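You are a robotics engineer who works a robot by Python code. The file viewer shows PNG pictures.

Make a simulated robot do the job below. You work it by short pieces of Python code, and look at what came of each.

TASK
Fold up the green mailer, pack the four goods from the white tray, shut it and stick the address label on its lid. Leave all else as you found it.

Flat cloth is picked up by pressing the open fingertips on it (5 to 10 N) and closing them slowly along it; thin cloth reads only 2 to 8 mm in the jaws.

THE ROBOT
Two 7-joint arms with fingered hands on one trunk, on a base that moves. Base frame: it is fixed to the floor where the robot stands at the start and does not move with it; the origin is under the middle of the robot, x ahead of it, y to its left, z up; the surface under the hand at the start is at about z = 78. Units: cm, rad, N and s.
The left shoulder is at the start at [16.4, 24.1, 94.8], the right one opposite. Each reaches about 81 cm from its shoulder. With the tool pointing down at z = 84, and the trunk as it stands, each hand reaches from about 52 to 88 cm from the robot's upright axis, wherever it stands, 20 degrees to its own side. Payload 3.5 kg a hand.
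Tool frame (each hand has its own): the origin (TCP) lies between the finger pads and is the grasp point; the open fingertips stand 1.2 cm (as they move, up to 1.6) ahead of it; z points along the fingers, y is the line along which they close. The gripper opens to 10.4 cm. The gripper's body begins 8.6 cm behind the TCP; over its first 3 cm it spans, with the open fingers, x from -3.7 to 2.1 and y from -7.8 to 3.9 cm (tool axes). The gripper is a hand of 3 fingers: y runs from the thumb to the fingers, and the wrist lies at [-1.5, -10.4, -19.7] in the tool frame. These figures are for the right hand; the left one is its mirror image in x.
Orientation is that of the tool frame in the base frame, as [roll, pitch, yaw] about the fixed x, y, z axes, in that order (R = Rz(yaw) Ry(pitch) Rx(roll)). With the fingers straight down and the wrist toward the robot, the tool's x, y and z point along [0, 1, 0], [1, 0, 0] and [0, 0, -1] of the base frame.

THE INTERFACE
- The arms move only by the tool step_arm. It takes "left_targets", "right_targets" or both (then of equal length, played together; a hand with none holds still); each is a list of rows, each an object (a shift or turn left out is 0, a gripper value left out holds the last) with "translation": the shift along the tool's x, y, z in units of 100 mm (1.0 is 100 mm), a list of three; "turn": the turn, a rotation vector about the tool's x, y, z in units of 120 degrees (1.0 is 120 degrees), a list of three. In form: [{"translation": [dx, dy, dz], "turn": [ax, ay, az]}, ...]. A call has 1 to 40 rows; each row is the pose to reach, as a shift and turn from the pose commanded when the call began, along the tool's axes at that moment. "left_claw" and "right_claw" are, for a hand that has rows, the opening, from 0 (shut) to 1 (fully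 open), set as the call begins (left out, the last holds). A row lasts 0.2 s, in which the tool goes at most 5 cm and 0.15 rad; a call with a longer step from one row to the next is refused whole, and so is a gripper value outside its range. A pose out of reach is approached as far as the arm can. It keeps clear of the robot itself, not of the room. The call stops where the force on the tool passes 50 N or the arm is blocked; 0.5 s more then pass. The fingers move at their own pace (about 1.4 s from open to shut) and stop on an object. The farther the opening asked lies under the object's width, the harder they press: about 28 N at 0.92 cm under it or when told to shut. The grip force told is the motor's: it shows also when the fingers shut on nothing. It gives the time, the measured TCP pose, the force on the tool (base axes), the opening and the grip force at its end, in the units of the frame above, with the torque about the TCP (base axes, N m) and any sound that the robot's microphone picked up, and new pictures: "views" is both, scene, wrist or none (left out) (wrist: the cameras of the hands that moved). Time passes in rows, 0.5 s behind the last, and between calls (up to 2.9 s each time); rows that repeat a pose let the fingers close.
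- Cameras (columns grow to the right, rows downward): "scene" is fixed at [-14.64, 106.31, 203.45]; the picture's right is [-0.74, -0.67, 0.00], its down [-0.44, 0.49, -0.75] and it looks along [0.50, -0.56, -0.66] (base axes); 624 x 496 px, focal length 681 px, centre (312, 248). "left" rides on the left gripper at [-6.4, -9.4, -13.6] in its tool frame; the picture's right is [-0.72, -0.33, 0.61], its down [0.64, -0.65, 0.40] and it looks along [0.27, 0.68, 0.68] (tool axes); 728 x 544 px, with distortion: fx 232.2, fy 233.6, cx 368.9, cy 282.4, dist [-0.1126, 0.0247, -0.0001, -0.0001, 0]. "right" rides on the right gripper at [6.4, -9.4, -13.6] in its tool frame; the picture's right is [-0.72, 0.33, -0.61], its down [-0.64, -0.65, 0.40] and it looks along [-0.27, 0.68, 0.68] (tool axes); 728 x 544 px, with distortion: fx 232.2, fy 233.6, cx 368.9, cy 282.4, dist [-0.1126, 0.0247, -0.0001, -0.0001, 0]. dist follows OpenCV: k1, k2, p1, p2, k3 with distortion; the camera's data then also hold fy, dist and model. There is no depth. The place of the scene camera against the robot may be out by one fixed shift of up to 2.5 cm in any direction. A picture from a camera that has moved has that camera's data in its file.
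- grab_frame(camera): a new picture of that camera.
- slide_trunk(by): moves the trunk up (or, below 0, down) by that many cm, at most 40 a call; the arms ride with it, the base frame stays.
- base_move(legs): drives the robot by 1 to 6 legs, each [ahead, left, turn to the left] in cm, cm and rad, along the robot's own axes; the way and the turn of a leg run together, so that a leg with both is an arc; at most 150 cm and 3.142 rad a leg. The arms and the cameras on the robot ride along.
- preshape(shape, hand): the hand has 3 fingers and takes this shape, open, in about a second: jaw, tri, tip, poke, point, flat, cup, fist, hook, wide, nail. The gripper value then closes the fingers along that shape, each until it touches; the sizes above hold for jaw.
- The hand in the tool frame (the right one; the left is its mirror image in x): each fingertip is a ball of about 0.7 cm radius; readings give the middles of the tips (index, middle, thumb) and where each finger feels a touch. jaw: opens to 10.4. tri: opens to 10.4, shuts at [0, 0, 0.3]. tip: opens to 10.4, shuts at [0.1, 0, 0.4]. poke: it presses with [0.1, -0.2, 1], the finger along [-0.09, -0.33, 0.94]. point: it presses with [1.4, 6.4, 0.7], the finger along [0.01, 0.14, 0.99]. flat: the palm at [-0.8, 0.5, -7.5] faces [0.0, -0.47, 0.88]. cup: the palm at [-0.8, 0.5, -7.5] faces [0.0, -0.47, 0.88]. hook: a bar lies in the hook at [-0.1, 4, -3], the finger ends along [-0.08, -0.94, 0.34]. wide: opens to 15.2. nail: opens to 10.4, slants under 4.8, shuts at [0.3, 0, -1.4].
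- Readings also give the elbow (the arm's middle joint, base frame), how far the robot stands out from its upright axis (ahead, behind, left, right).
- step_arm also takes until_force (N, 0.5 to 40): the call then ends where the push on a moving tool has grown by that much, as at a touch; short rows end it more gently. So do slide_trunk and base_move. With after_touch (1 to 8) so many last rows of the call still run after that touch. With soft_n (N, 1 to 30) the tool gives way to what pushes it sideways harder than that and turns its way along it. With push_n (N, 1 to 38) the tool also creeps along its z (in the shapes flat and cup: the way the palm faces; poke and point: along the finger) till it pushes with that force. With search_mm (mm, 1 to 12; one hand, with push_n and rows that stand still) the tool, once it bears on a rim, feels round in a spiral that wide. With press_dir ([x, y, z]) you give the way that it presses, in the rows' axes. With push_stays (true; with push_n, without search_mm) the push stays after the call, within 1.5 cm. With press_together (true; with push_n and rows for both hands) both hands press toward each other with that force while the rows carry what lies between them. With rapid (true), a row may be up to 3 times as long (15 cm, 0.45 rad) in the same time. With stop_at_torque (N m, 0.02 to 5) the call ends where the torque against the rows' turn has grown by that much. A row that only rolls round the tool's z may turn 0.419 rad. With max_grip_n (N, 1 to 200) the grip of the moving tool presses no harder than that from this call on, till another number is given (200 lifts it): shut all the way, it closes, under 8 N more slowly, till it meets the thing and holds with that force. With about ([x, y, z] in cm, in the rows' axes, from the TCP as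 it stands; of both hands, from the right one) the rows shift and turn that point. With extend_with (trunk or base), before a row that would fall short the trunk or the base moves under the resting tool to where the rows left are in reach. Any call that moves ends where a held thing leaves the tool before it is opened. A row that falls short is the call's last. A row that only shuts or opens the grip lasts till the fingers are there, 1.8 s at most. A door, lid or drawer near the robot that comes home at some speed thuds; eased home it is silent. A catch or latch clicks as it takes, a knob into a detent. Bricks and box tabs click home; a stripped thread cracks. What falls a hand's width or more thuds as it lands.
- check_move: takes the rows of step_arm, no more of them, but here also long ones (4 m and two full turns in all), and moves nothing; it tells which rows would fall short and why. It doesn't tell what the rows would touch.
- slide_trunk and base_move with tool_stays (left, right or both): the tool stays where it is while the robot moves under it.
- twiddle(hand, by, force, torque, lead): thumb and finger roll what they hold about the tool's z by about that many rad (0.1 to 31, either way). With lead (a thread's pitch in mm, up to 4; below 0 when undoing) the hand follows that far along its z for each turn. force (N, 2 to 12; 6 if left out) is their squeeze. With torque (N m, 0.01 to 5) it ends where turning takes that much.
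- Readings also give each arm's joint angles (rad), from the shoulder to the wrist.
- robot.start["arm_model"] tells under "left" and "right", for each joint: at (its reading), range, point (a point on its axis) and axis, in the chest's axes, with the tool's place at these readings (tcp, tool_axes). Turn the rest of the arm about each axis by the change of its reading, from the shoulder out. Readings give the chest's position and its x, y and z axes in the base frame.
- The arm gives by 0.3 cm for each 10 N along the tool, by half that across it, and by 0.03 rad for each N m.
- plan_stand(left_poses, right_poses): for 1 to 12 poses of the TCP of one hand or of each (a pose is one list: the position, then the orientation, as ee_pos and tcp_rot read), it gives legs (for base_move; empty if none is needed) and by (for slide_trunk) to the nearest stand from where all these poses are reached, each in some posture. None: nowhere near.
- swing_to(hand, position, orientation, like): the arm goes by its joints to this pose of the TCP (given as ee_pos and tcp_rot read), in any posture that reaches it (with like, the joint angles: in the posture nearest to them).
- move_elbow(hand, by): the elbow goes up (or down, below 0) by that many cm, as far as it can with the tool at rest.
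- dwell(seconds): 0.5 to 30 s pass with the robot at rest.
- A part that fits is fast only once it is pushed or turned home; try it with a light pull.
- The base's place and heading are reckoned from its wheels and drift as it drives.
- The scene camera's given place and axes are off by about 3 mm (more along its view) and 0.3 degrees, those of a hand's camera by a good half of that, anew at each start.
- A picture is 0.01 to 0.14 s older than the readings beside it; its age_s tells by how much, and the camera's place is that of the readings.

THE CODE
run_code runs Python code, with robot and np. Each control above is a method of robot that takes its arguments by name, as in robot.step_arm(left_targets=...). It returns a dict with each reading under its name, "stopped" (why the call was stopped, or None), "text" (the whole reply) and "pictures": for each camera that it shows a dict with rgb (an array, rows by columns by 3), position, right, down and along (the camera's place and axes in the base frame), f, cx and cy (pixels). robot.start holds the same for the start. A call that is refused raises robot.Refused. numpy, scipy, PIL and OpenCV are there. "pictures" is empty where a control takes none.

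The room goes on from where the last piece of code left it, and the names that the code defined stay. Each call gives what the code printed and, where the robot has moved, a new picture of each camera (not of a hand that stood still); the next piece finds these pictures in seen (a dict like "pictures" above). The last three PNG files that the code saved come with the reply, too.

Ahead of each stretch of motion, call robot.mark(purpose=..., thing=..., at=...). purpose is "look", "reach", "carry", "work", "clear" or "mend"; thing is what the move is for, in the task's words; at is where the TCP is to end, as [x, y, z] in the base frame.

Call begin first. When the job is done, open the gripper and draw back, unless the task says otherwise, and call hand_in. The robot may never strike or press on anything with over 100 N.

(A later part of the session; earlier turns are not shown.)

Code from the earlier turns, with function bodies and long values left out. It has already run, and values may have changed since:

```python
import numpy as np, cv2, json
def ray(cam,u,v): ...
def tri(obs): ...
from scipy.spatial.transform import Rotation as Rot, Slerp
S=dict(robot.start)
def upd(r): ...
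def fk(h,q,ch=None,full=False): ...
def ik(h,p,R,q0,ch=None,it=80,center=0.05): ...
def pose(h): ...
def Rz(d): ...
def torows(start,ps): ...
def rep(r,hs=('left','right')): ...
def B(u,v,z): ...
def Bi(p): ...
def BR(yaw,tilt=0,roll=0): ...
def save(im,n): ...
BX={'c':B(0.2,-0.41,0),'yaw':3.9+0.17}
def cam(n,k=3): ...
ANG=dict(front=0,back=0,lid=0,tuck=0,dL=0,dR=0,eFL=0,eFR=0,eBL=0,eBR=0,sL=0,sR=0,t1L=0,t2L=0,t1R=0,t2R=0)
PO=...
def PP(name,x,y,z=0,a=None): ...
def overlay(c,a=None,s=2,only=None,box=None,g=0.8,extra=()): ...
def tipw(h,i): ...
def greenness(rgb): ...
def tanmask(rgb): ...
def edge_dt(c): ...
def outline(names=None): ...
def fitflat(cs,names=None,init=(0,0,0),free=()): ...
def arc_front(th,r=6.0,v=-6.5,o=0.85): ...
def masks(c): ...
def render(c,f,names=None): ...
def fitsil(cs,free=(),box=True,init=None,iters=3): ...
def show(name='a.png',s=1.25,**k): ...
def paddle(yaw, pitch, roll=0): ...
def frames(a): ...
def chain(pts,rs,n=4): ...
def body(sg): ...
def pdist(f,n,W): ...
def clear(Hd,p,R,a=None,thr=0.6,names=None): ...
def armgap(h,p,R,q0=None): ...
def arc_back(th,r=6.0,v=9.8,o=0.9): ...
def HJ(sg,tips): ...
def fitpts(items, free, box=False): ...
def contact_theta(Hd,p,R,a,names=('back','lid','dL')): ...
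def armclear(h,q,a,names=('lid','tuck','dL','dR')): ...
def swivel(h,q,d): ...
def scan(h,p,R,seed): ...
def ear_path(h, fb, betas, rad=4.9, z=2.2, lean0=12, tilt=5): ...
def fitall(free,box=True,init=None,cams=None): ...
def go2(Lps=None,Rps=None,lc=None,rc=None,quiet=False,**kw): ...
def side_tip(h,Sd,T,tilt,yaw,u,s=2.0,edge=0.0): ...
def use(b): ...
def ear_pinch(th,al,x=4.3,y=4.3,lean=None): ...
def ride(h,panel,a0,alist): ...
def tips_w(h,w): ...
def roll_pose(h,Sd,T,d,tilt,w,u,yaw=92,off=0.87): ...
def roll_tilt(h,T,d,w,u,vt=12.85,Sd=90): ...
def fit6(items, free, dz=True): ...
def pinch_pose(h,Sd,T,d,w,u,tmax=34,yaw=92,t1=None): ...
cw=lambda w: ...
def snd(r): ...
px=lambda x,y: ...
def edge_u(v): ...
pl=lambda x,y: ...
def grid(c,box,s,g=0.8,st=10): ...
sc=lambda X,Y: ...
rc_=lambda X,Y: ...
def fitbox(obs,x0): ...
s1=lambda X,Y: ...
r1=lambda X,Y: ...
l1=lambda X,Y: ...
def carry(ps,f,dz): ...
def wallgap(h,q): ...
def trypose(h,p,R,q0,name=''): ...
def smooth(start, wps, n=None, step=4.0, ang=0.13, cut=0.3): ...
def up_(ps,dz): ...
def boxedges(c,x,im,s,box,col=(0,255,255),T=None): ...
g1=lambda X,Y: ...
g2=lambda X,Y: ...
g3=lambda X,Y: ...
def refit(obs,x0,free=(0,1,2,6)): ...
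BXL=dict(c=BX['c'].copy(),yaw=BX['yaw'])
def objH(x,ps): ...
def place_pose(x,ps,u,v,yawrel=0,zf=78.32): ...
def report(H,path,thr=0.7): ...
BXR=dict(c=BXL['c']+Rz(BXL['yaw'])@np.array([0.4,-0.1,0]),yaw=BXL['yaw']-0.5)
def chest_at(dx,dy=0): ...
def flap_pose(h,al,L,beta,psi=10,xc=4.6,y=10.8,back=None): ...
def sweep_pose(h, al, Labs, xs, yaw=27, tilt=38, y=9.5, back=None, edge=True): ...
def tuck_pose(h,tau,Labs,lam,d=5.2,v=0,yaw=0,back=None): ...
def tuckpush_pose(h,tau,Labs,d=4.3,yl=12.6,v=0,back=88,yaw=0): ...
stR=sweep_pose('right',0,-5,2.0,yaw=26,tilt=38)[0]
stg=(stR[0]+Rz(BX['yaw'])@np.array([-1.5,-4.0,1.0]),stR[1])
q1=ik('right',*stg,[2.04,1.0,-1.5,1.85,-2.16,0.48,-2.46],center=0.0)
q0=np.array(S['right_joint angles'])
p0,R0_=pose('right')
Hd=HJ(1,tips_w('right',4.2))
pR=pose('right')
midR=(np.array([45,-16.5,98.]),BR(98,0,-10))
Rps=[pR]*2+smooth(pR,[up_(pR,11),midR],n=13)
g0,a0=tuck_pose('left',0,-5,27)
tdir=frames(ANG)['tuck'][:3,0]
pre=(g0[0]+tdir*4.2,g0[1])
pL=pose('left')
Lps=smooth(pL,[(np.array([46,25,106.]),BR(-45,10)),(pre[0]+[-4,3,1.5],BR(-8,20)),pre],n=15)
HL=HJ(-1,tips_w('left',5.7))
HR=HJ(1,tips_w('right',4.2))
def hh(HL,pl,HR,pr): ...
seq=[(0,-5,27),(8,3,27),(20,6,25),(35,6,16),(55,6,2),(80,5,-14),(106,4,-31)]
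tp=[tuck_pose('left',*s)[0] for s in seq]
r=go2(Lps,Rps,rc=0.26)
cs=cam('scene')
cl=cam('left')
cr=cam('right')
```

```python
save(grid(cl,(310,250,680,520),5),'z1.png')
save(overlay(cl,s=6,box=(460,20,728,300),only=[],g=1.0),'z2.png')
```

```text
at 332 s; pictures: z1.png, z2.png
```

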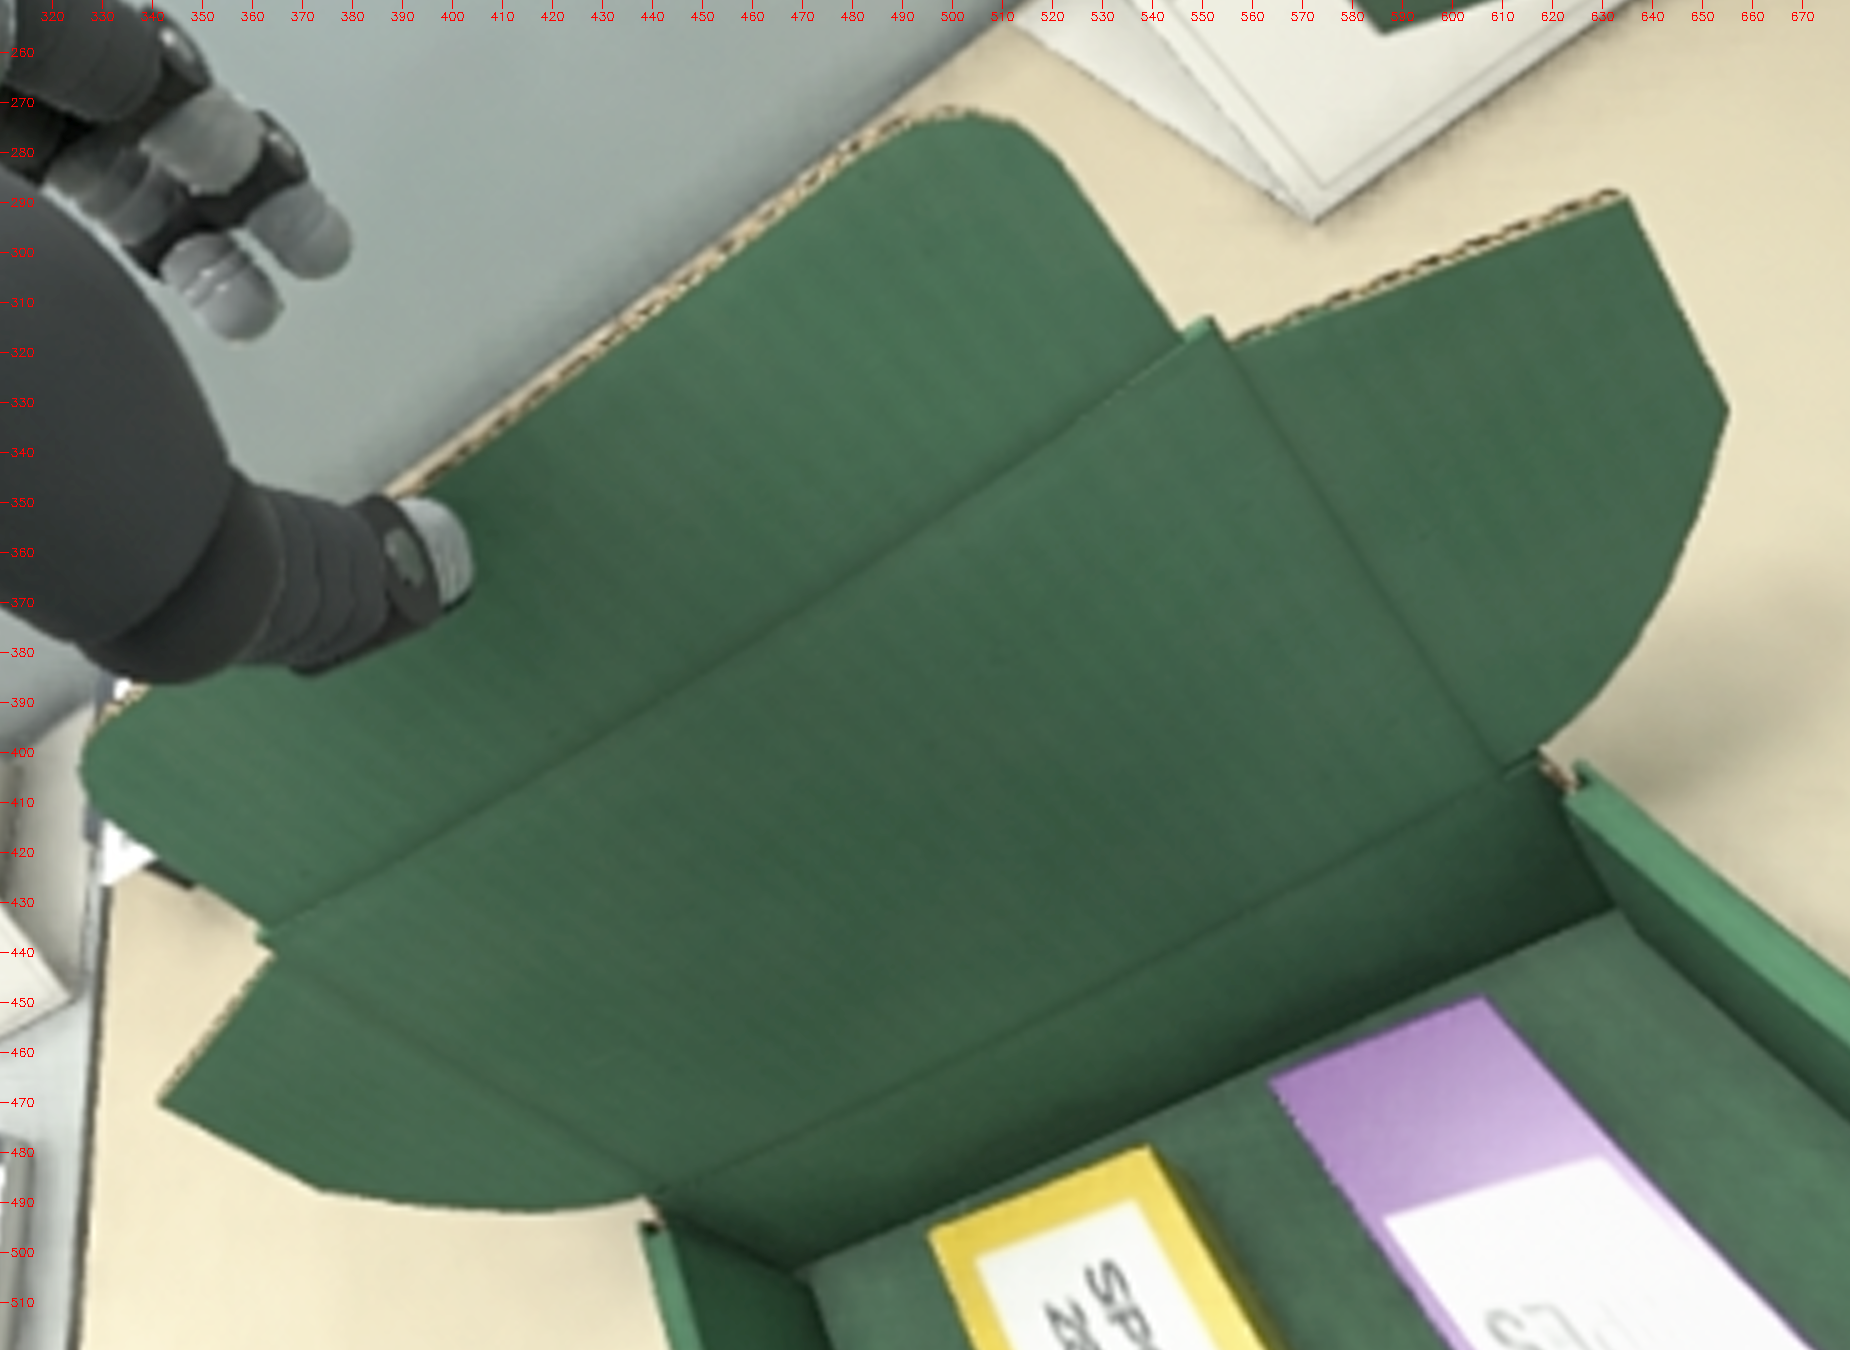

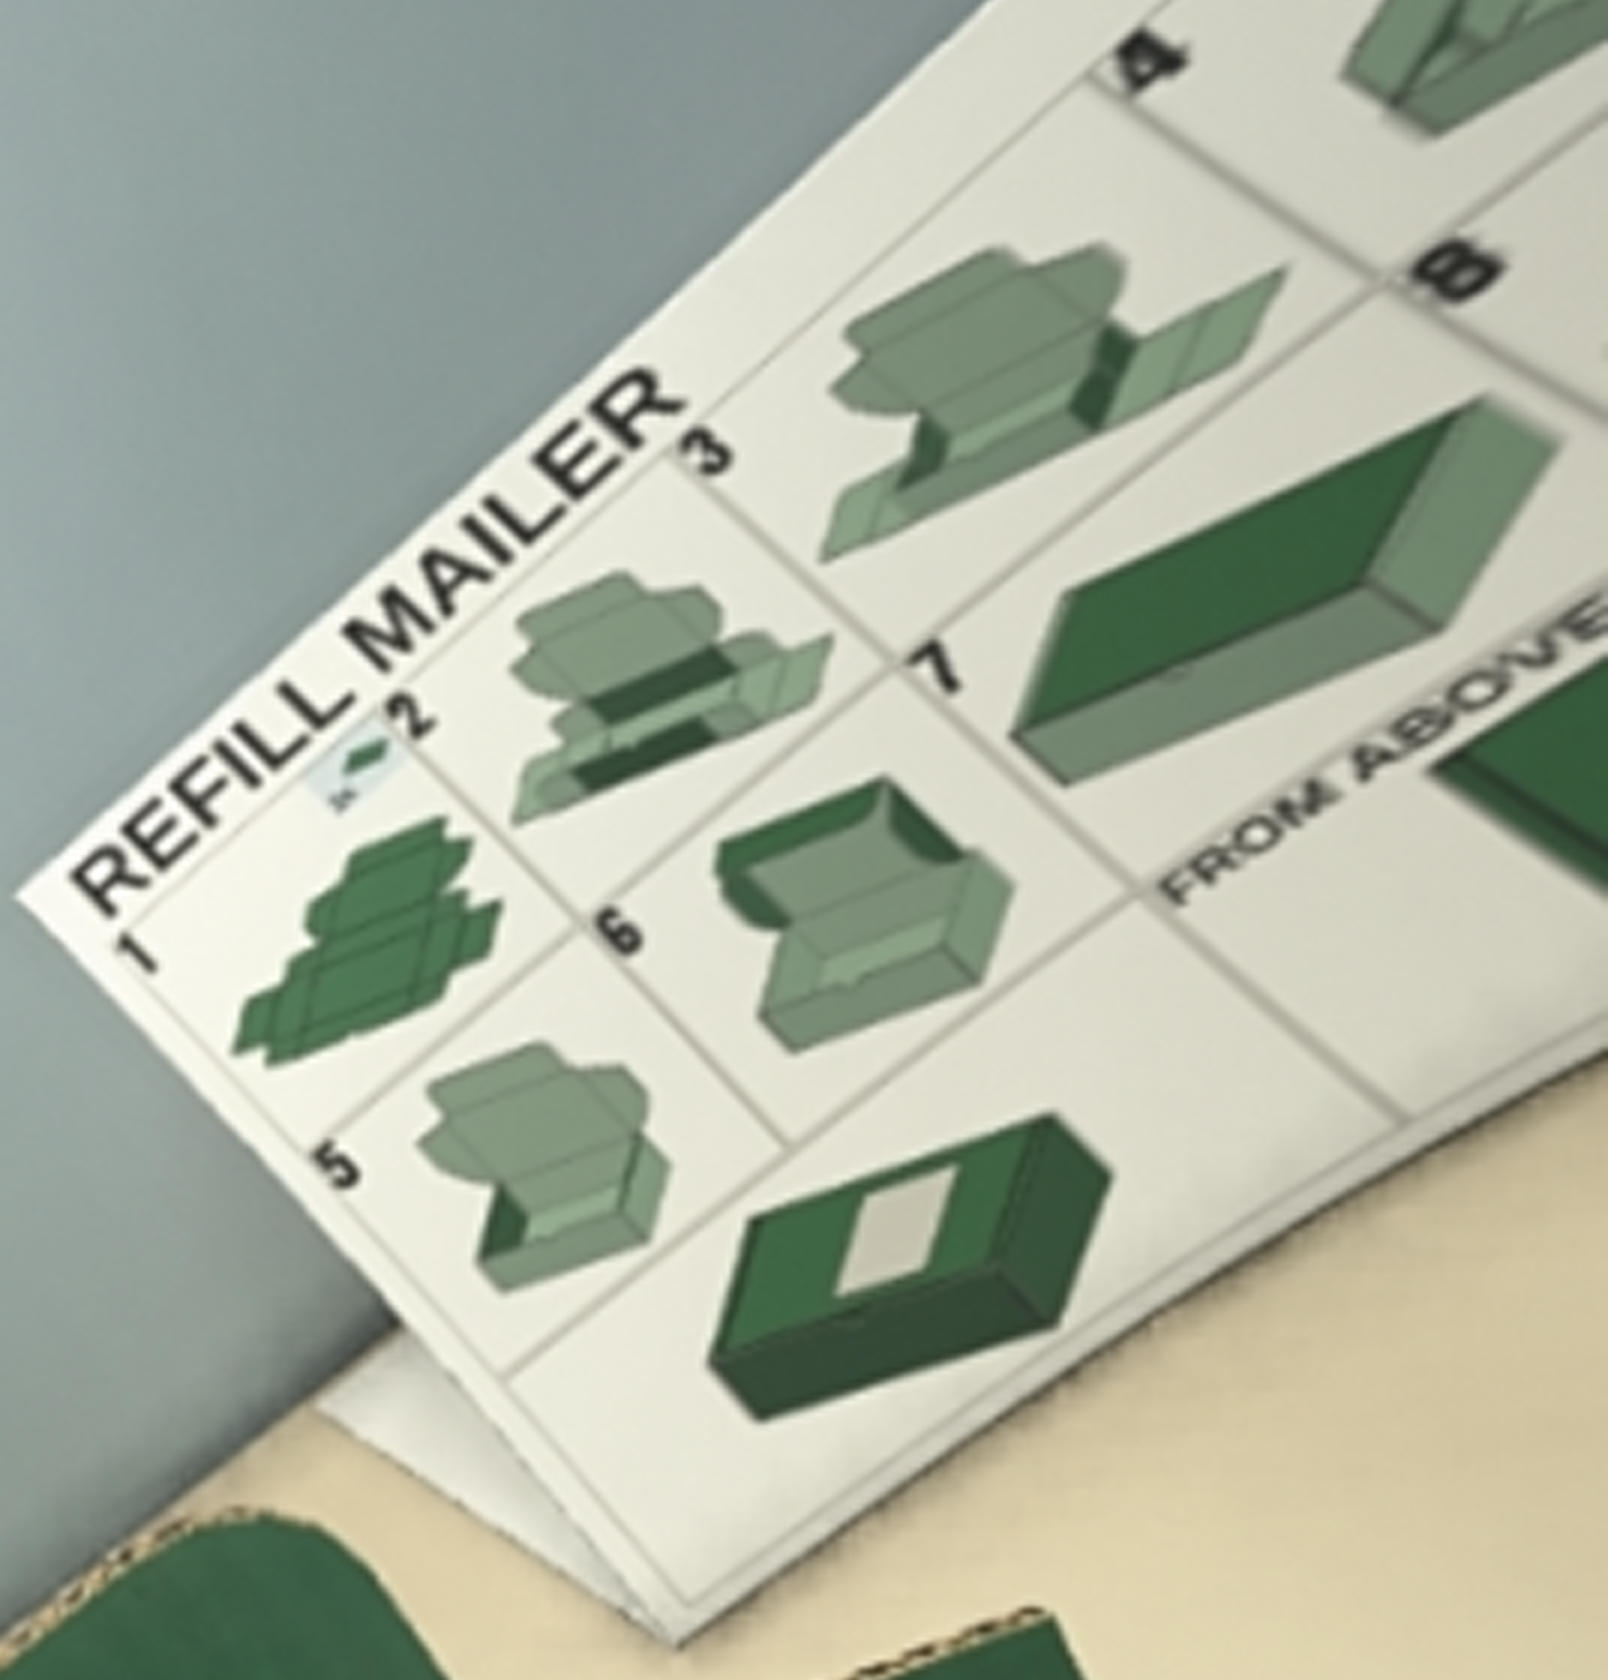

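```python
use(BXL)
def onpanel(c,u,v,name,a=None,z=0):
    F=frames({**ANG,**(a or {})})[name];d=ray(c,u,v);n=F[:3,2];o=F[:3,3]+n*z
    t=(o-c['position'])@n/(d@n);return (np.linalg.inv(F)@np.r_[c['position']+d*t,1])[:3].round(2)
for nm,uv in [('topR',(551.5,315.5)),('topL',(361.5,437.5)),('dR1',(635,290)),('dR2',(655.5,331.5)),('dL1',(341,470)),('dL2',(373.5,487.5)),('hR',(610,405)),('hL',(443,488.5)),('dRroot',(555,319.5)),('dLroot',(364.5,441)),('tk1',(400,347.5)),('tk2',(480,284.5)),('tk3',(335,393)),('tkRs',(535,302)),('tkLs',(340,421.5))]:
    print(nm,onpanel(cl,*uv,'lid',z=0.12))
save(grid(cs,(295,185,400,330),12,st=5),'z1.png')
```

```text
topR [ 15.89 -11.     0.12]
topL [16.09  9.9   0.12]
dR1 [ 12.73 -17.32   0.12]
dR2 [  6.87 -17.5    0.12]
dL1 [13.08 16.33  0.12]
dL2 [ 7.15 16.7   0.12]
hR [ -0.21 -11.16   0.12]
hL [ 0.02 10.86  0.12]
dRroot [ 15.29 -11.06   0.12]
dLroot [15.43 10.12  0.12]
tk1 [22.31 -0.59  0.12]
tk2 [22.42 -8.15  0.12]
tk3 [22.46  6.82  0.12]
tkRs [ 18.07 -10.52   0.12]
tkLs [19.43  9.5   0.12]
at 332 s; pictures: z1.png
```

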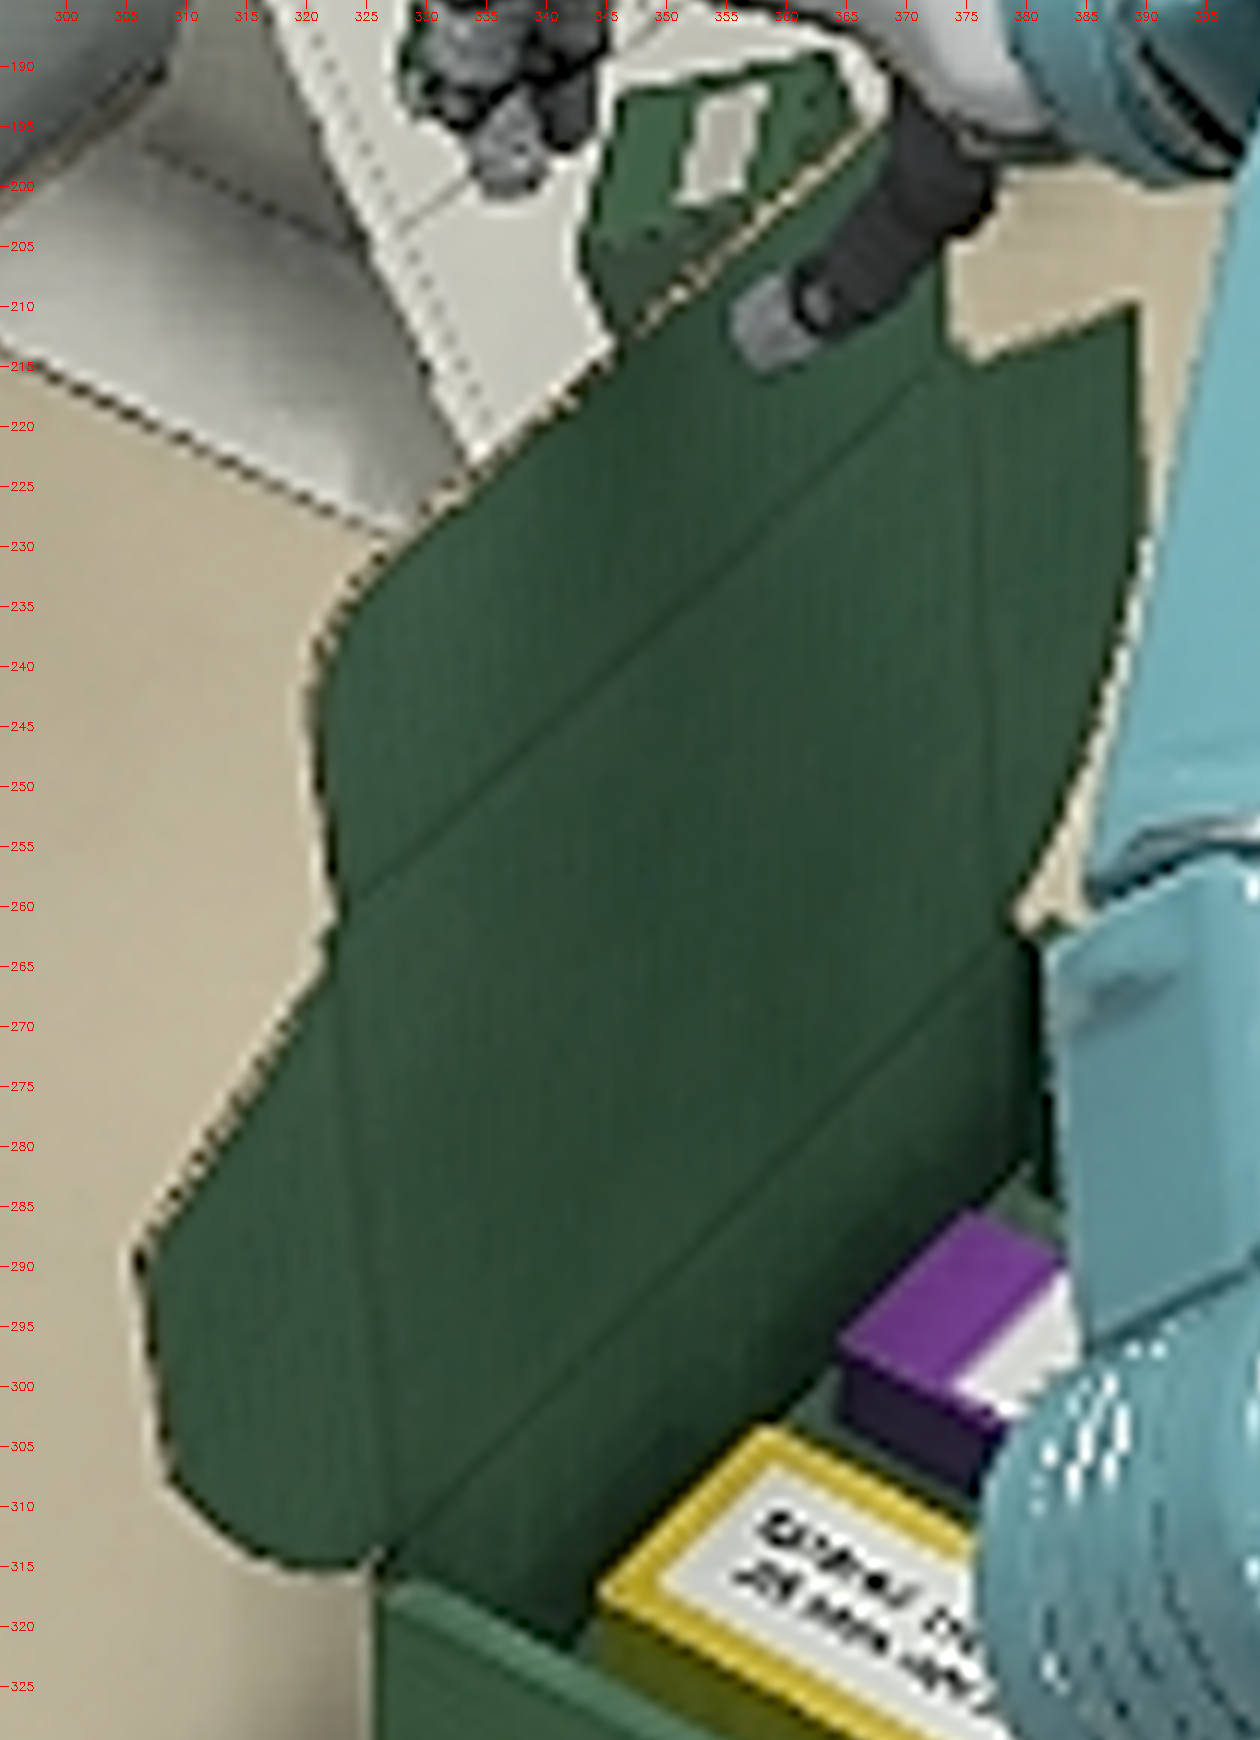

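```python
use(BXL);A0=dict(ANG)
it=[(cl,'lid',(15.4,-10.9,0.12),(551.5,315.5)),(cl,'lid',(15.4,10.9,0.12),(361.5,437.5)),(cl,'dR',(6.4,12.5,0.12),(635,290)),(cl,'dR',(6.4,6.7,0.12),(655.5,331.5)),
(cl,'dL',(6.4,-12.5,0.12),(341,470)),(cl,'dL',(6.4,-6.7,0.12),(373.5,487.5)),(cl,'lid',(0,-10.9,0.12),(610,405)),(cl,'lid',(0,10.9,0.12),(443,488.5)),
(cs,'dR',(6.4,12.5,0.12),(389,209.7)),(cs,'dL',(6.4,-12.5,0.0),(305.8,289)),(cs,'dL',(6.4,-6.7,0.0),(308,307)),(cs,'lid',(15.4,10.9,0.0),(322,261)),(cs,'lid',(0,10.9,0.12),(327.3,313.5))]
s=fit6(it,['lid'],dz=True);print(s.fun.round(1))
for nm,uv in [('topR',(551.5,315.5)),('topL',(361.5,437.5)),('dR1',(635,290)),('dR2',(655.5,331.5)),('dL1',(341,470)),('dL2',(373.5,487.5)),('hR',(610,405)),('hL',(443,488.5)),('dRroot',(555,319.5)),('dLroot',(364.5,441)),('tk1',(400,347.5)),('tk2',(480,284.5)),('tk3',(335,393)),('tkRs',(535,302)),('tkLs',(340,421.5))]:
    print(nm,onpanel(cl,*uv,'lid',z=0.12))
for nm,uv in [('tk',(335,224)),('tk',(360,200.5)),('crease',(350,235))]: print(nm,onpanel(cs,*uv,'lid',z=0.12))
print(tri([(cl,551.5,315.5),(cs,375,213.5)]),tri([(cl,361.5,437.5),(cs,322.3,261)]),PP('lid',15.4,10.9),PP('lid',15.4,-10.9))
```

```text
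{'lid': np.float64(-1.5)} [48.94  8.68 78.34] 5.2 rms 0.6
[ 0.3  0.2 -0.4  1.  -0.3 -1.  -0.2  0.7 -0.2 -0.1  0.2 -0.2  0.1  0.5  1.2 -0.4  0.  -0.5 -0.6 -1.2 -0.1  0.3 -0.8  0.6  0.1 -0.9 -0. ]
topR [ 15.44 -10.89   0.12]
topL [15.51 10.73  0.12]
dR1 [ 12.4  -17.28   0.12]
dR2 [  6.78 -17.33   0.12]
dL1 [12.47 17.29  0.12]
dL2 [ 6.7  17.34  0.12]
hR [  0.1  -10.91   0.12]
hL [ 0.05 11.06  0.12]
dRroot [ 14.86 -10.94   0.12]
dLroot [14.84 10.94  0.12]
tk1 [21.85 -0.06  0.12]
tk2 [21.99 -7.98  0.12]
tk3 [21.97  7.75  0.12]
tkRs [ 17.61 -10.41   0.12]
tkLs [18.86 10.46  0.12]
tk [21.95  4.87  0.12]
tk [22.28 -5.17  0.12]
crease [15.53 -0.31  0.12]
(array([ 60.26,  -1.25, 100.68]), [0.1251287752553723, 0.12512877525536772]) (array([ 58.28,  20.27, 100.97]), [0.01758204352547809, 0.017582043525477677]) [ 58.41  20.48 100.83] [ 60.38  -1.23 100.83]
at 332 s; pictures: none, as the robot has not moved
```

```python
BXL=dict(c=BX['c'].copy(),yaw=BX['yaw']);BXR=dict(c=BXL['c']+Rz(5.2)@np.array([0.4,-0.0,0]),yaw=5.0)
PO['tuck']=[(0,-10.45),(4.6,-10.45),(5.9,-9.9),(6.55,-8.4),(6.55,8.4),(5.9,9.9),(4.6,10.45),(0,10.45)]
PO['dL'][-1]=[0,-14.85];PO['dR'][-1]=[0,14.85]
use(BXR)
stR=sweep_pose('right',0,-7,2.0,yaw=26,tilt=38)[0]
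stg=(stR[0]+Rz(BX['yaw'])@np.array([-2,-5.0,1.5]),stR[1])
q1=ik('right',*stg,[2.04,1.0,-1.5,1.85,-2.16,0.48,-2.46],center=0.0);print(stg[0].round(1),q1[0].round(2))
q=np.array(S['right_joint angles'])
for t in np.linspace(0,1,9):
    qq=q+(q1[0]-q)*t;p,R=fk('right',qq);print(Bi(p).round(1),clear(HR,p,R,thr=4),wallgap('right',qq))
robot.mark(purpose='reach',thing='right dust flap of the mailer',at=stg[0].round(1).tolist())
r=upd(robot.swing_to(hand='right',position=stg[0].tolist(),orientation=Rot.from_matrix(stg[1]).as_euler('xyz').tolist(),like=q1[0].tolist()));rep(r)
cr=cam('right');cl=cam('left');cs=cam('scene')
a=overlay(cr,s=1.3);use(BXL);save(np.hstack([overlay(cl,s=1.3),a]),'lr.png')
```

```text
[ 58.6 -14.8  92.5] [ 2.14  1.13 -1.57  1.84 -1.86  0.42 -2.73]
[ -6.4 -24.7  19.6] {} 15.9
[ -0.8 -25.4  18.2] {} 15.2
[  3.9 -25.8  18.4] {} 14.6
[  7.  -25.4  19.3] {} 14.0
[  8.3 -24.5  19.9] {} 13.4
[  8.2 -23.4  19.4] {} 12.8
[  7.5 -22.9  17.7] {} 12.3
[  7.1 -23.3  15.6] {} 11.8
[  7.2 -24.3  14.2] {} 11.3
t 336.8 stopped: None
  left [59.83, 9.74, 110.26] rot [2.758, -0.001, 1.67] F [-0.3, 0.5, 0.0] T [-0.04, 0.0, 0.01] op 3.95 grip 0.2 elb [29.03, 31.14, 113.17]
     tips [[-0.64, 2.87, 0.38], [1.16, 2.81, 0.45], [-0.05, -2.88, 0.37]] q [2.594, 0.072, -1.511, 1.049, 1.148, -1.471, 1.058]
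  right [58.72, -14.92, 92.48] rot [2.48, 0.0, 2.109] F [1.3, 0.0, -0.8] T [-0.01, 0.02, 0.0] op 2.61 grip 0.0 elb [19.29, -42.6, 97.11]
     tips [[0.65, 2.11, 0.38], [-1.06, 2.15, 0.37], [0.0, -2.22, 0.33]] q [2.061, 1.126, -1.48, 1.834, -1.873, 0.449, -2.747]
at 337 s; pictures: scene, right, lr.png
```

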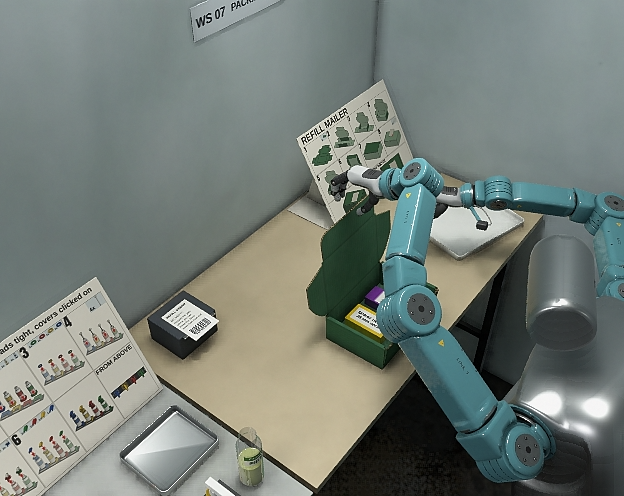

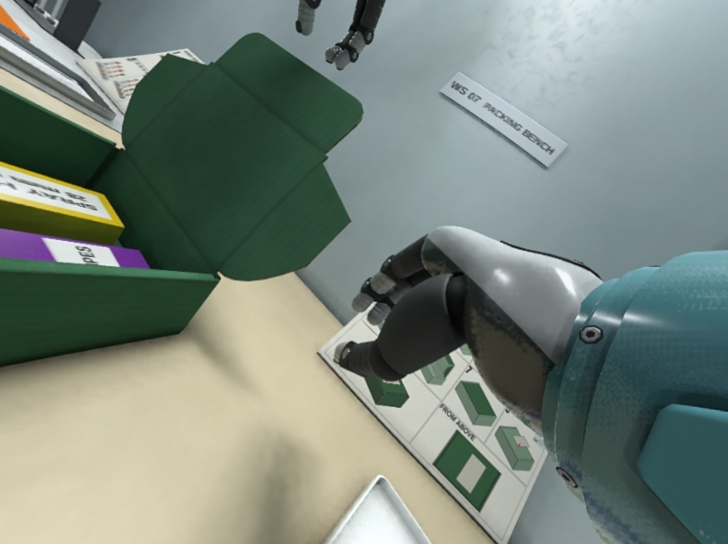

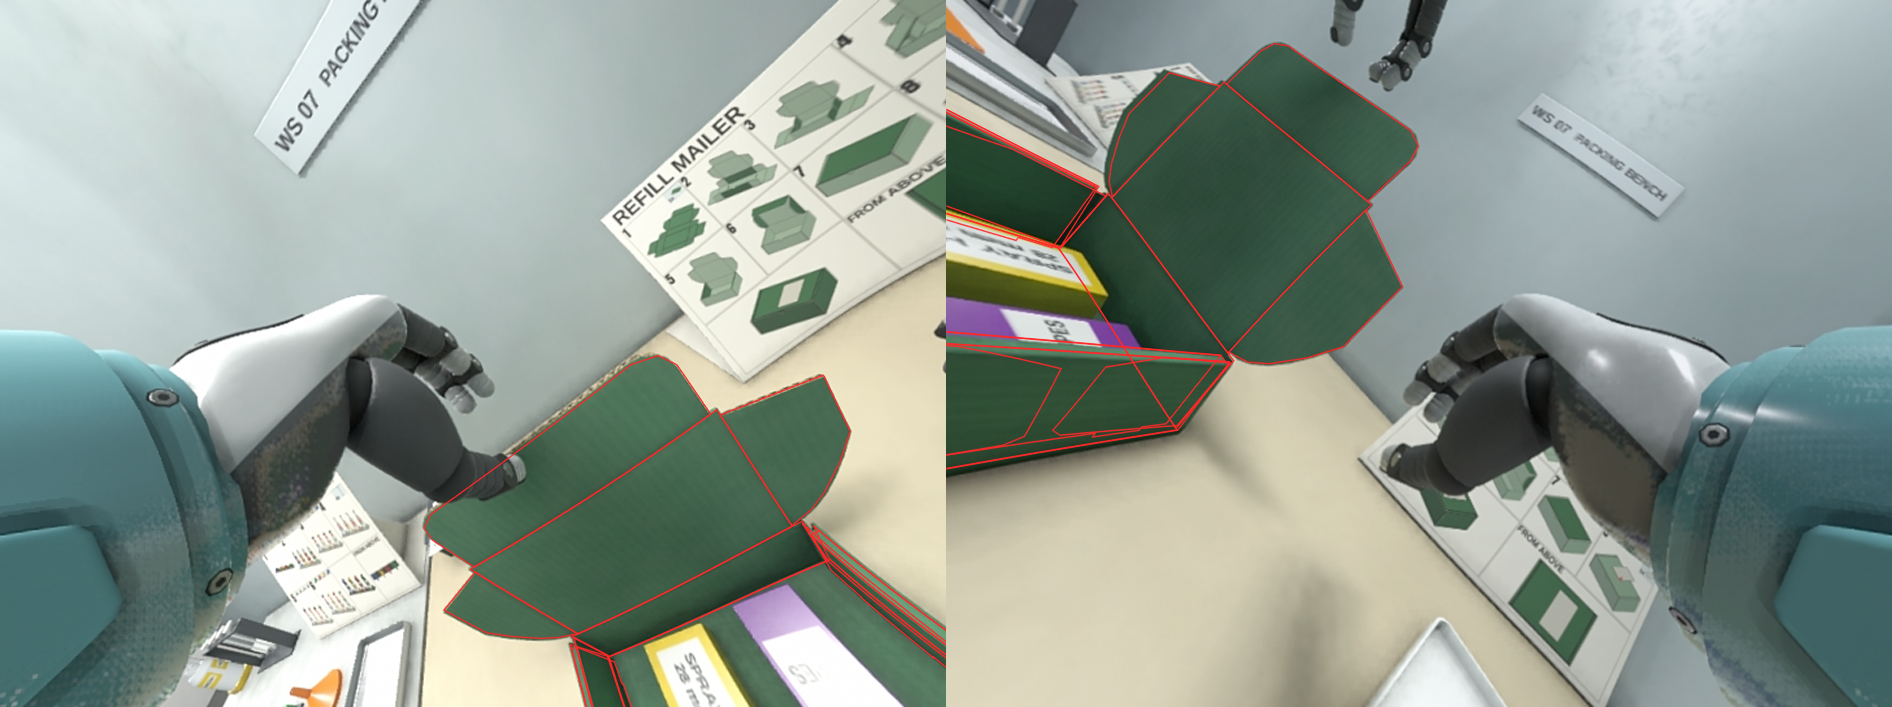

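```python
use(BXL)
g0,a0=tuck_pose('left',0,-7,29,d=5.1)
robot.mark(purpose='reach',thing='tuck flap of the mailer',at=g0[0].round(1).tolist())
r=go2(smooth(pose('left'),[g0],n=4),None,lc=0.22,max_grip_n=20)
if r['stopped'] is None and np.linalg.norm(r['left_wrist_force'])<4:
    key=np.array([(0,-7,29),(4,-2,28),(9,3,27),(16,5,26),(24,6,22),(35,6,16),(47,6,8),(59,6,0),(71,5.5,-8),(83,5,-16),(94,4.5,-23),(102,4,-28),(106,4,-31)],float)
    ps=[g0]*5+[tuck_pose('left',*k,d=5.1)[0] for k in key[1:]]
    robot.mark(purpose='work',thing='tuck flap of the mailer',at=ps[-1][0].round(1).tolist())
    r=go2(ps,None,lc=0)
cr=cam('right');cl=cam('left');cs=cam('scene')
aa={'tuck':106,'lid':4+5.5}
use(BXR);a=overlay(cr,aa,s=1.3);use(BXL);save(np.hstack([overlay(cl,aa,s=1.3),a]),'lr.png')
```

```text
t 338.1 stopped: None
  left [59.64, 9.47, 106.43] rot [2.755, 0.0, 1.661] F [-0.5, 0.6, 0.2] T [-0.01, 0.03, -0.01] op 2.12 grip 0.1 elb [30.23, 32.57, 111.52]
     tips [[-0.61, 1.71, 0.41], [1.11, 1.8, 0.39], [0.02, -1.86, 0.33]] q [2.531, 0.133, -1.527, 1.216, 1.096, -1.47, 1.168]
   left joints allow a turn about the tool's z of : [1.571, -0.873]
Traceback (most recent call last):
  File "code157", line 9, in <module>
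    r=go2(ps,None,lc=0)
  File "code64", line 8, in go2
    r=upd(robot.step_arm(**a,**kw))
          ~~~~~~~~~~~~~~^^^^^^^^^^
Refused: row 7 steps farther than a row can; nothing moved
at 338 s; pictures: scene, left
```

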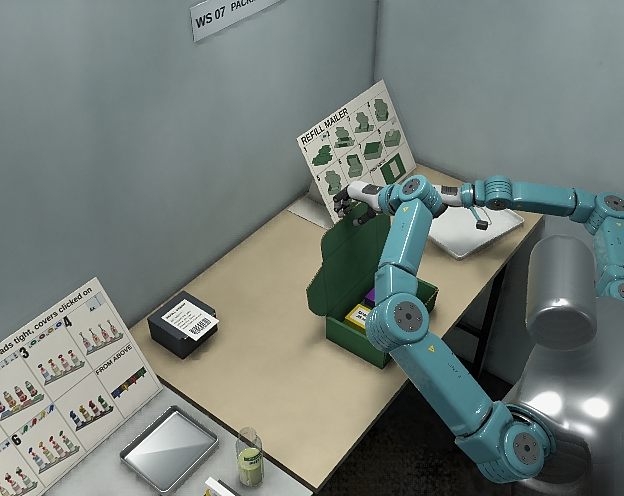

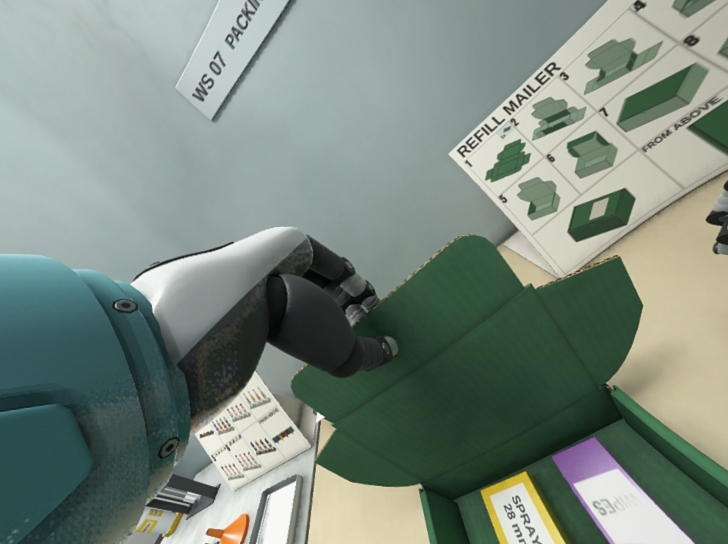

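```python
key=np.array([(0,-7,29),(2.5,-4,28.3),(6,0,27.5),(10.5,3,27),(16,5,26),(24,6,22),(35,6,16),(47,6,8),(59,6,0),(71,5.5,-8),(83,5,-16),(94,4.5,-23),(102,4,-28),(106,4,-31)],float)
ps=[g0]*4+[tuck_pose('left',*k,d=5.1)[0] for k in key[1:]]
robot.mark(purpose='work',thing='tuck flap of the mailer',at=ps[-1][0].round(1).tolist())
r=go2(ps,None,lc=0)
cr=cam('right');cl=cam('left');cs=cam('scene')
aa={'tuck':106,'lid':4+5.5}
use(BXR);a=overlay(cr,aa,s=1.3);use(BXL);save(np.hstack([overlay(cl,aa,s=1.3),a]),'lr.png')
```

```text
t 342.1 stopped: None
  left [51.24, 8.65, 99.8] rot [1.746, 0.004, 1.655] F [-0.2, -1.4, 10.3] T [0.05, -0.41, 0.01] op 0.0 grip 19.8 elb [29.57, 28.23, 112.53]
     tips [[-0.74, 0.49, 0.39], [1.0, 0.56, 0.32], [-0.06, -0.83, 0.22]] q [2.635, -0.042, -2.244, 2.054, 0.25, -2.025, 2.316]
   left_touch : [[-0.69, 0.22, 0.54], [1.08, 0.31, 1.0], [-0.06, -0.61, -0.41]]
   left joints allow a turn about the tool's z of : [5.411, -0.524]
at 342 s; pictures: scene, left, lr.png
```

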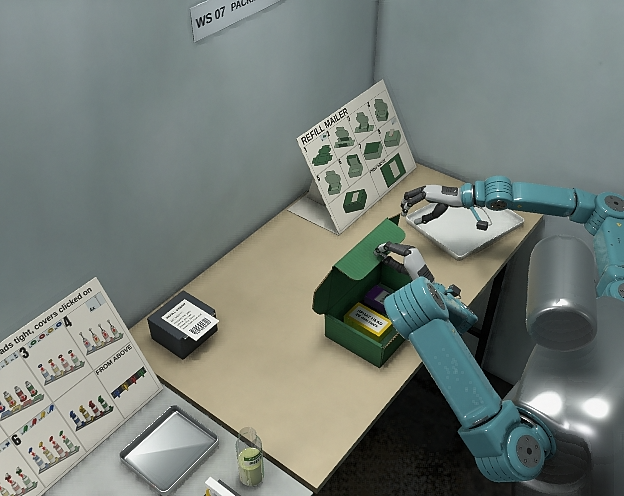

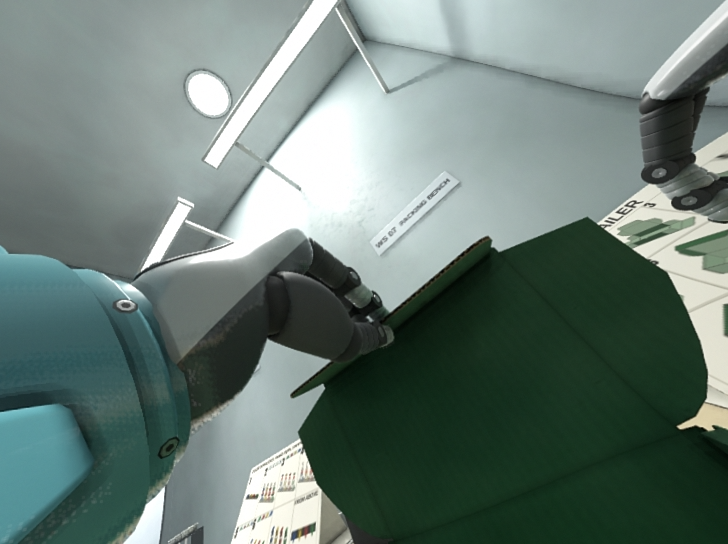

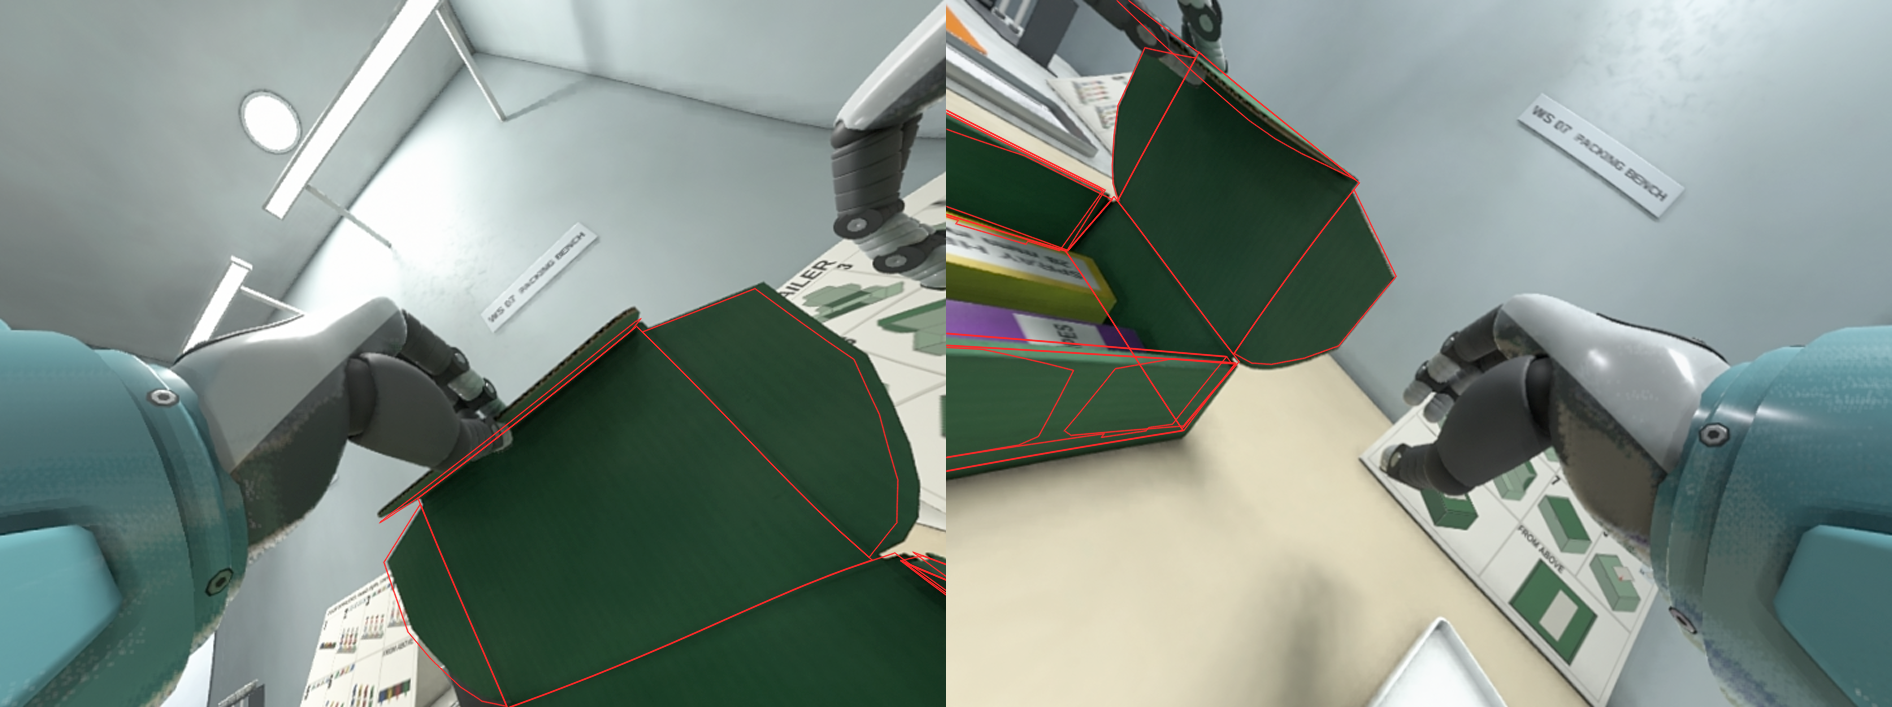

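```python
use(BXL)
s0L=sweep_pose('left',0,-7,2.0,yaw=26,tilt=42)[0]
stgL=(s0L[0]+Rz(BX['yaw'])@np.array([0.5,2.5,-0.5]),s0L[1])
pL=pose('left');cmdL=ps[-1]
Lps=smooth(pL,[(B(-2.5,0.5,22.5),BR(0,76)),(B(-4,14,20),BR(-12,60)),(B(0,22.5,15),BR(-24,46)),stgL],n=15)
HL8=HJ(-1,tips_w('left',8));HR8=HJ(1,tips_w('right',8))
q=np.array(S['left_joint angles'])
for p_,R_ in Lps:
    q,ep,er,m=ik('left',p_,R_,q,center=0.02,it=40)
    print(Bi(p_).round(1),clear(HL8,p_,R_,a={'tuck':60},thr=2),q.round(2),round(ep,1),armgap('left',p_,R_,q))
use(BXR)
s0R=sweep_pose('right',0,-7,2.0,yaw=26,tilt=42)[0]
stgR=(s0R[0]+Rz(BX['yaw'])@np.array([0.5,-2.5,-0.5]),s0R[1])
Rps=smooth(pose('right'),[stgR],n=15)
print(clear(HR8,*stgR,a={'tuck':60},thr=3))
print(robot.check_move(left_targets=torows(pL,Lps),right_targets=torows(pose('right'),Rps))['text'])
```

```text
[ 1.1 -0.  21.7] {} [ 2.5   0.08 -2.08  2.11  0.07 -2.01  2.07] 1.7 ik 1.4 el [ 30.  30. 111.] wr [29.  8. 94.] bottle 30.8
[-1.   0.8 22.1] {} [ 2.31  0.19 -1.87  2.2  -0.13 -2.01  1.77] 2.6 ik 1.3 el [34. 36. 99.] wr [26.  9. 95.] bottle 19.7
[-2.4  3.1 21.9] {} [ 1.97  0.32 -1.55  2.33 -0.39 -2.01  1.36] 0.5 ik 0.1 el [34. 38. 94.] wr [24. 12. 96.] bottle 15.9
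[-3.1  5.7 21.5] {} [ 1.77  0.41 -1.34  2.45 -0.43 -1.93  1.17] 0.0 ik 0.0 el [33. 41. 90.] wr [23. 15. 97.] bottle 13.1
[-3.4  8.4 21. ] {} [ 1.62  0.49 -1.15  2.51 -0.36 -1.83  1.07] 1.3 ik 1.3 el [31. 44. 87.] wr [24. 19. 98.] bottle 11.6
[-3.4 11.1 20.4] {} [ 1.52  0.62 -0.99  2.51 -0.21 -1.74  1.05] 4.2 ik 4.2 el [28. 47. 85.] wr [26. 22. 98.] bottle 10.9
[-3.3 13.7 19.6] {} [ 1.45  0.78 -0.85  2.51 -0.02 -1.61  1.08] 6.3 ik 6.3 el [25. 51. 86.] wr [27. 27. 99.] bottle 11.6
[-2.7 16.2 18.5] {} [ 1.38  0.98 -0.73  2.51  0.16 -1.42  1.14] 6.6 ik 6.6 el [21. 56. 87.] wr [27. 31. 99.] bottle 14.5
[-1.9 18.6 17.3] {} [ 1.32  1.16 -0.64  2.51  0.31 -1.19  1.16] 5.0 ik 5.0 el [17. 59. 89.] wr [ 27.  35. 100.] bottle 17.3
[-0.3 20.4 16. ] {} [ 1.27  1.27 -0.62  2.51  0.42 -0.98  1.14] 1.1 ik 1.1 el [14. 60. 90.] wr [27. 37. 99.] bottle 18.6
[ 1.8 21.6 14.7] {} [ 1.27  1.31 -0.64  2.43  0.52 -0.84  1.05] 0.0 ik 0.0 el [13. 60. 91.] wr [29. 39. 99.] bottle 17.6
[ 4.3 22.  13.7] {} [ 1.3   1.26 -0.68  2.31  0.6  -0.77  0.94] 0.0 ik 0.0 el [14. 60. 90.] wr [32. 40. 99.] bottle 15.5
[ 7.  21.9 12.8] {'index/dL': 1.9} [ 1.34  1.19 -0.72  2.2   0.65 -0.74  0.84] 0.0 ik 0.0 el [16. 59. 90.] wr [35. 40. 98.] bottle 13.5
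[ 8.9 21.8 12.2] {'index/dL': 2.0} [ 1.37  1.14 -0.76  2.11  0.68 -0.72  0.76] 0.0 ik 0.0 el [18. 58. 89.] wr [37. 40. 98.] bottle 12.1
[ 9.9 21.7 11.9] {} [ 1.39  1.12 -0.77  2.07  0.7  -0.72  0.73] 0.0 ik 0.0 el [18. 58. 89.] wr [38. 40. 98.] bottle 11.5
{'index/dR': 2.1}
left hand would fall short: row 5, 6, 7, 8, 9, 10, 11, 12, 13 (row 5: joint 4 at its end (1 is at the shoulder); short by 1.0 cm and 0.017 rad; another posture of the arm reaches the last pose; with extend_with the robot looks for a place from which the rows are in reach)
left fingertips at the last pose, as now bent (base frame): [[57.0, 30.5, 89.6], [57.6, 32.1, 89.7], [56.2, 31.4, 88.8]]
right fingertips at the last pose, as now bent (base frame): [[62.3, -10.6, 91.3], [63.2, -12.0, 91.3], [59.9, -12.8, 88.5]]
at 342 s; pictures: scene
```

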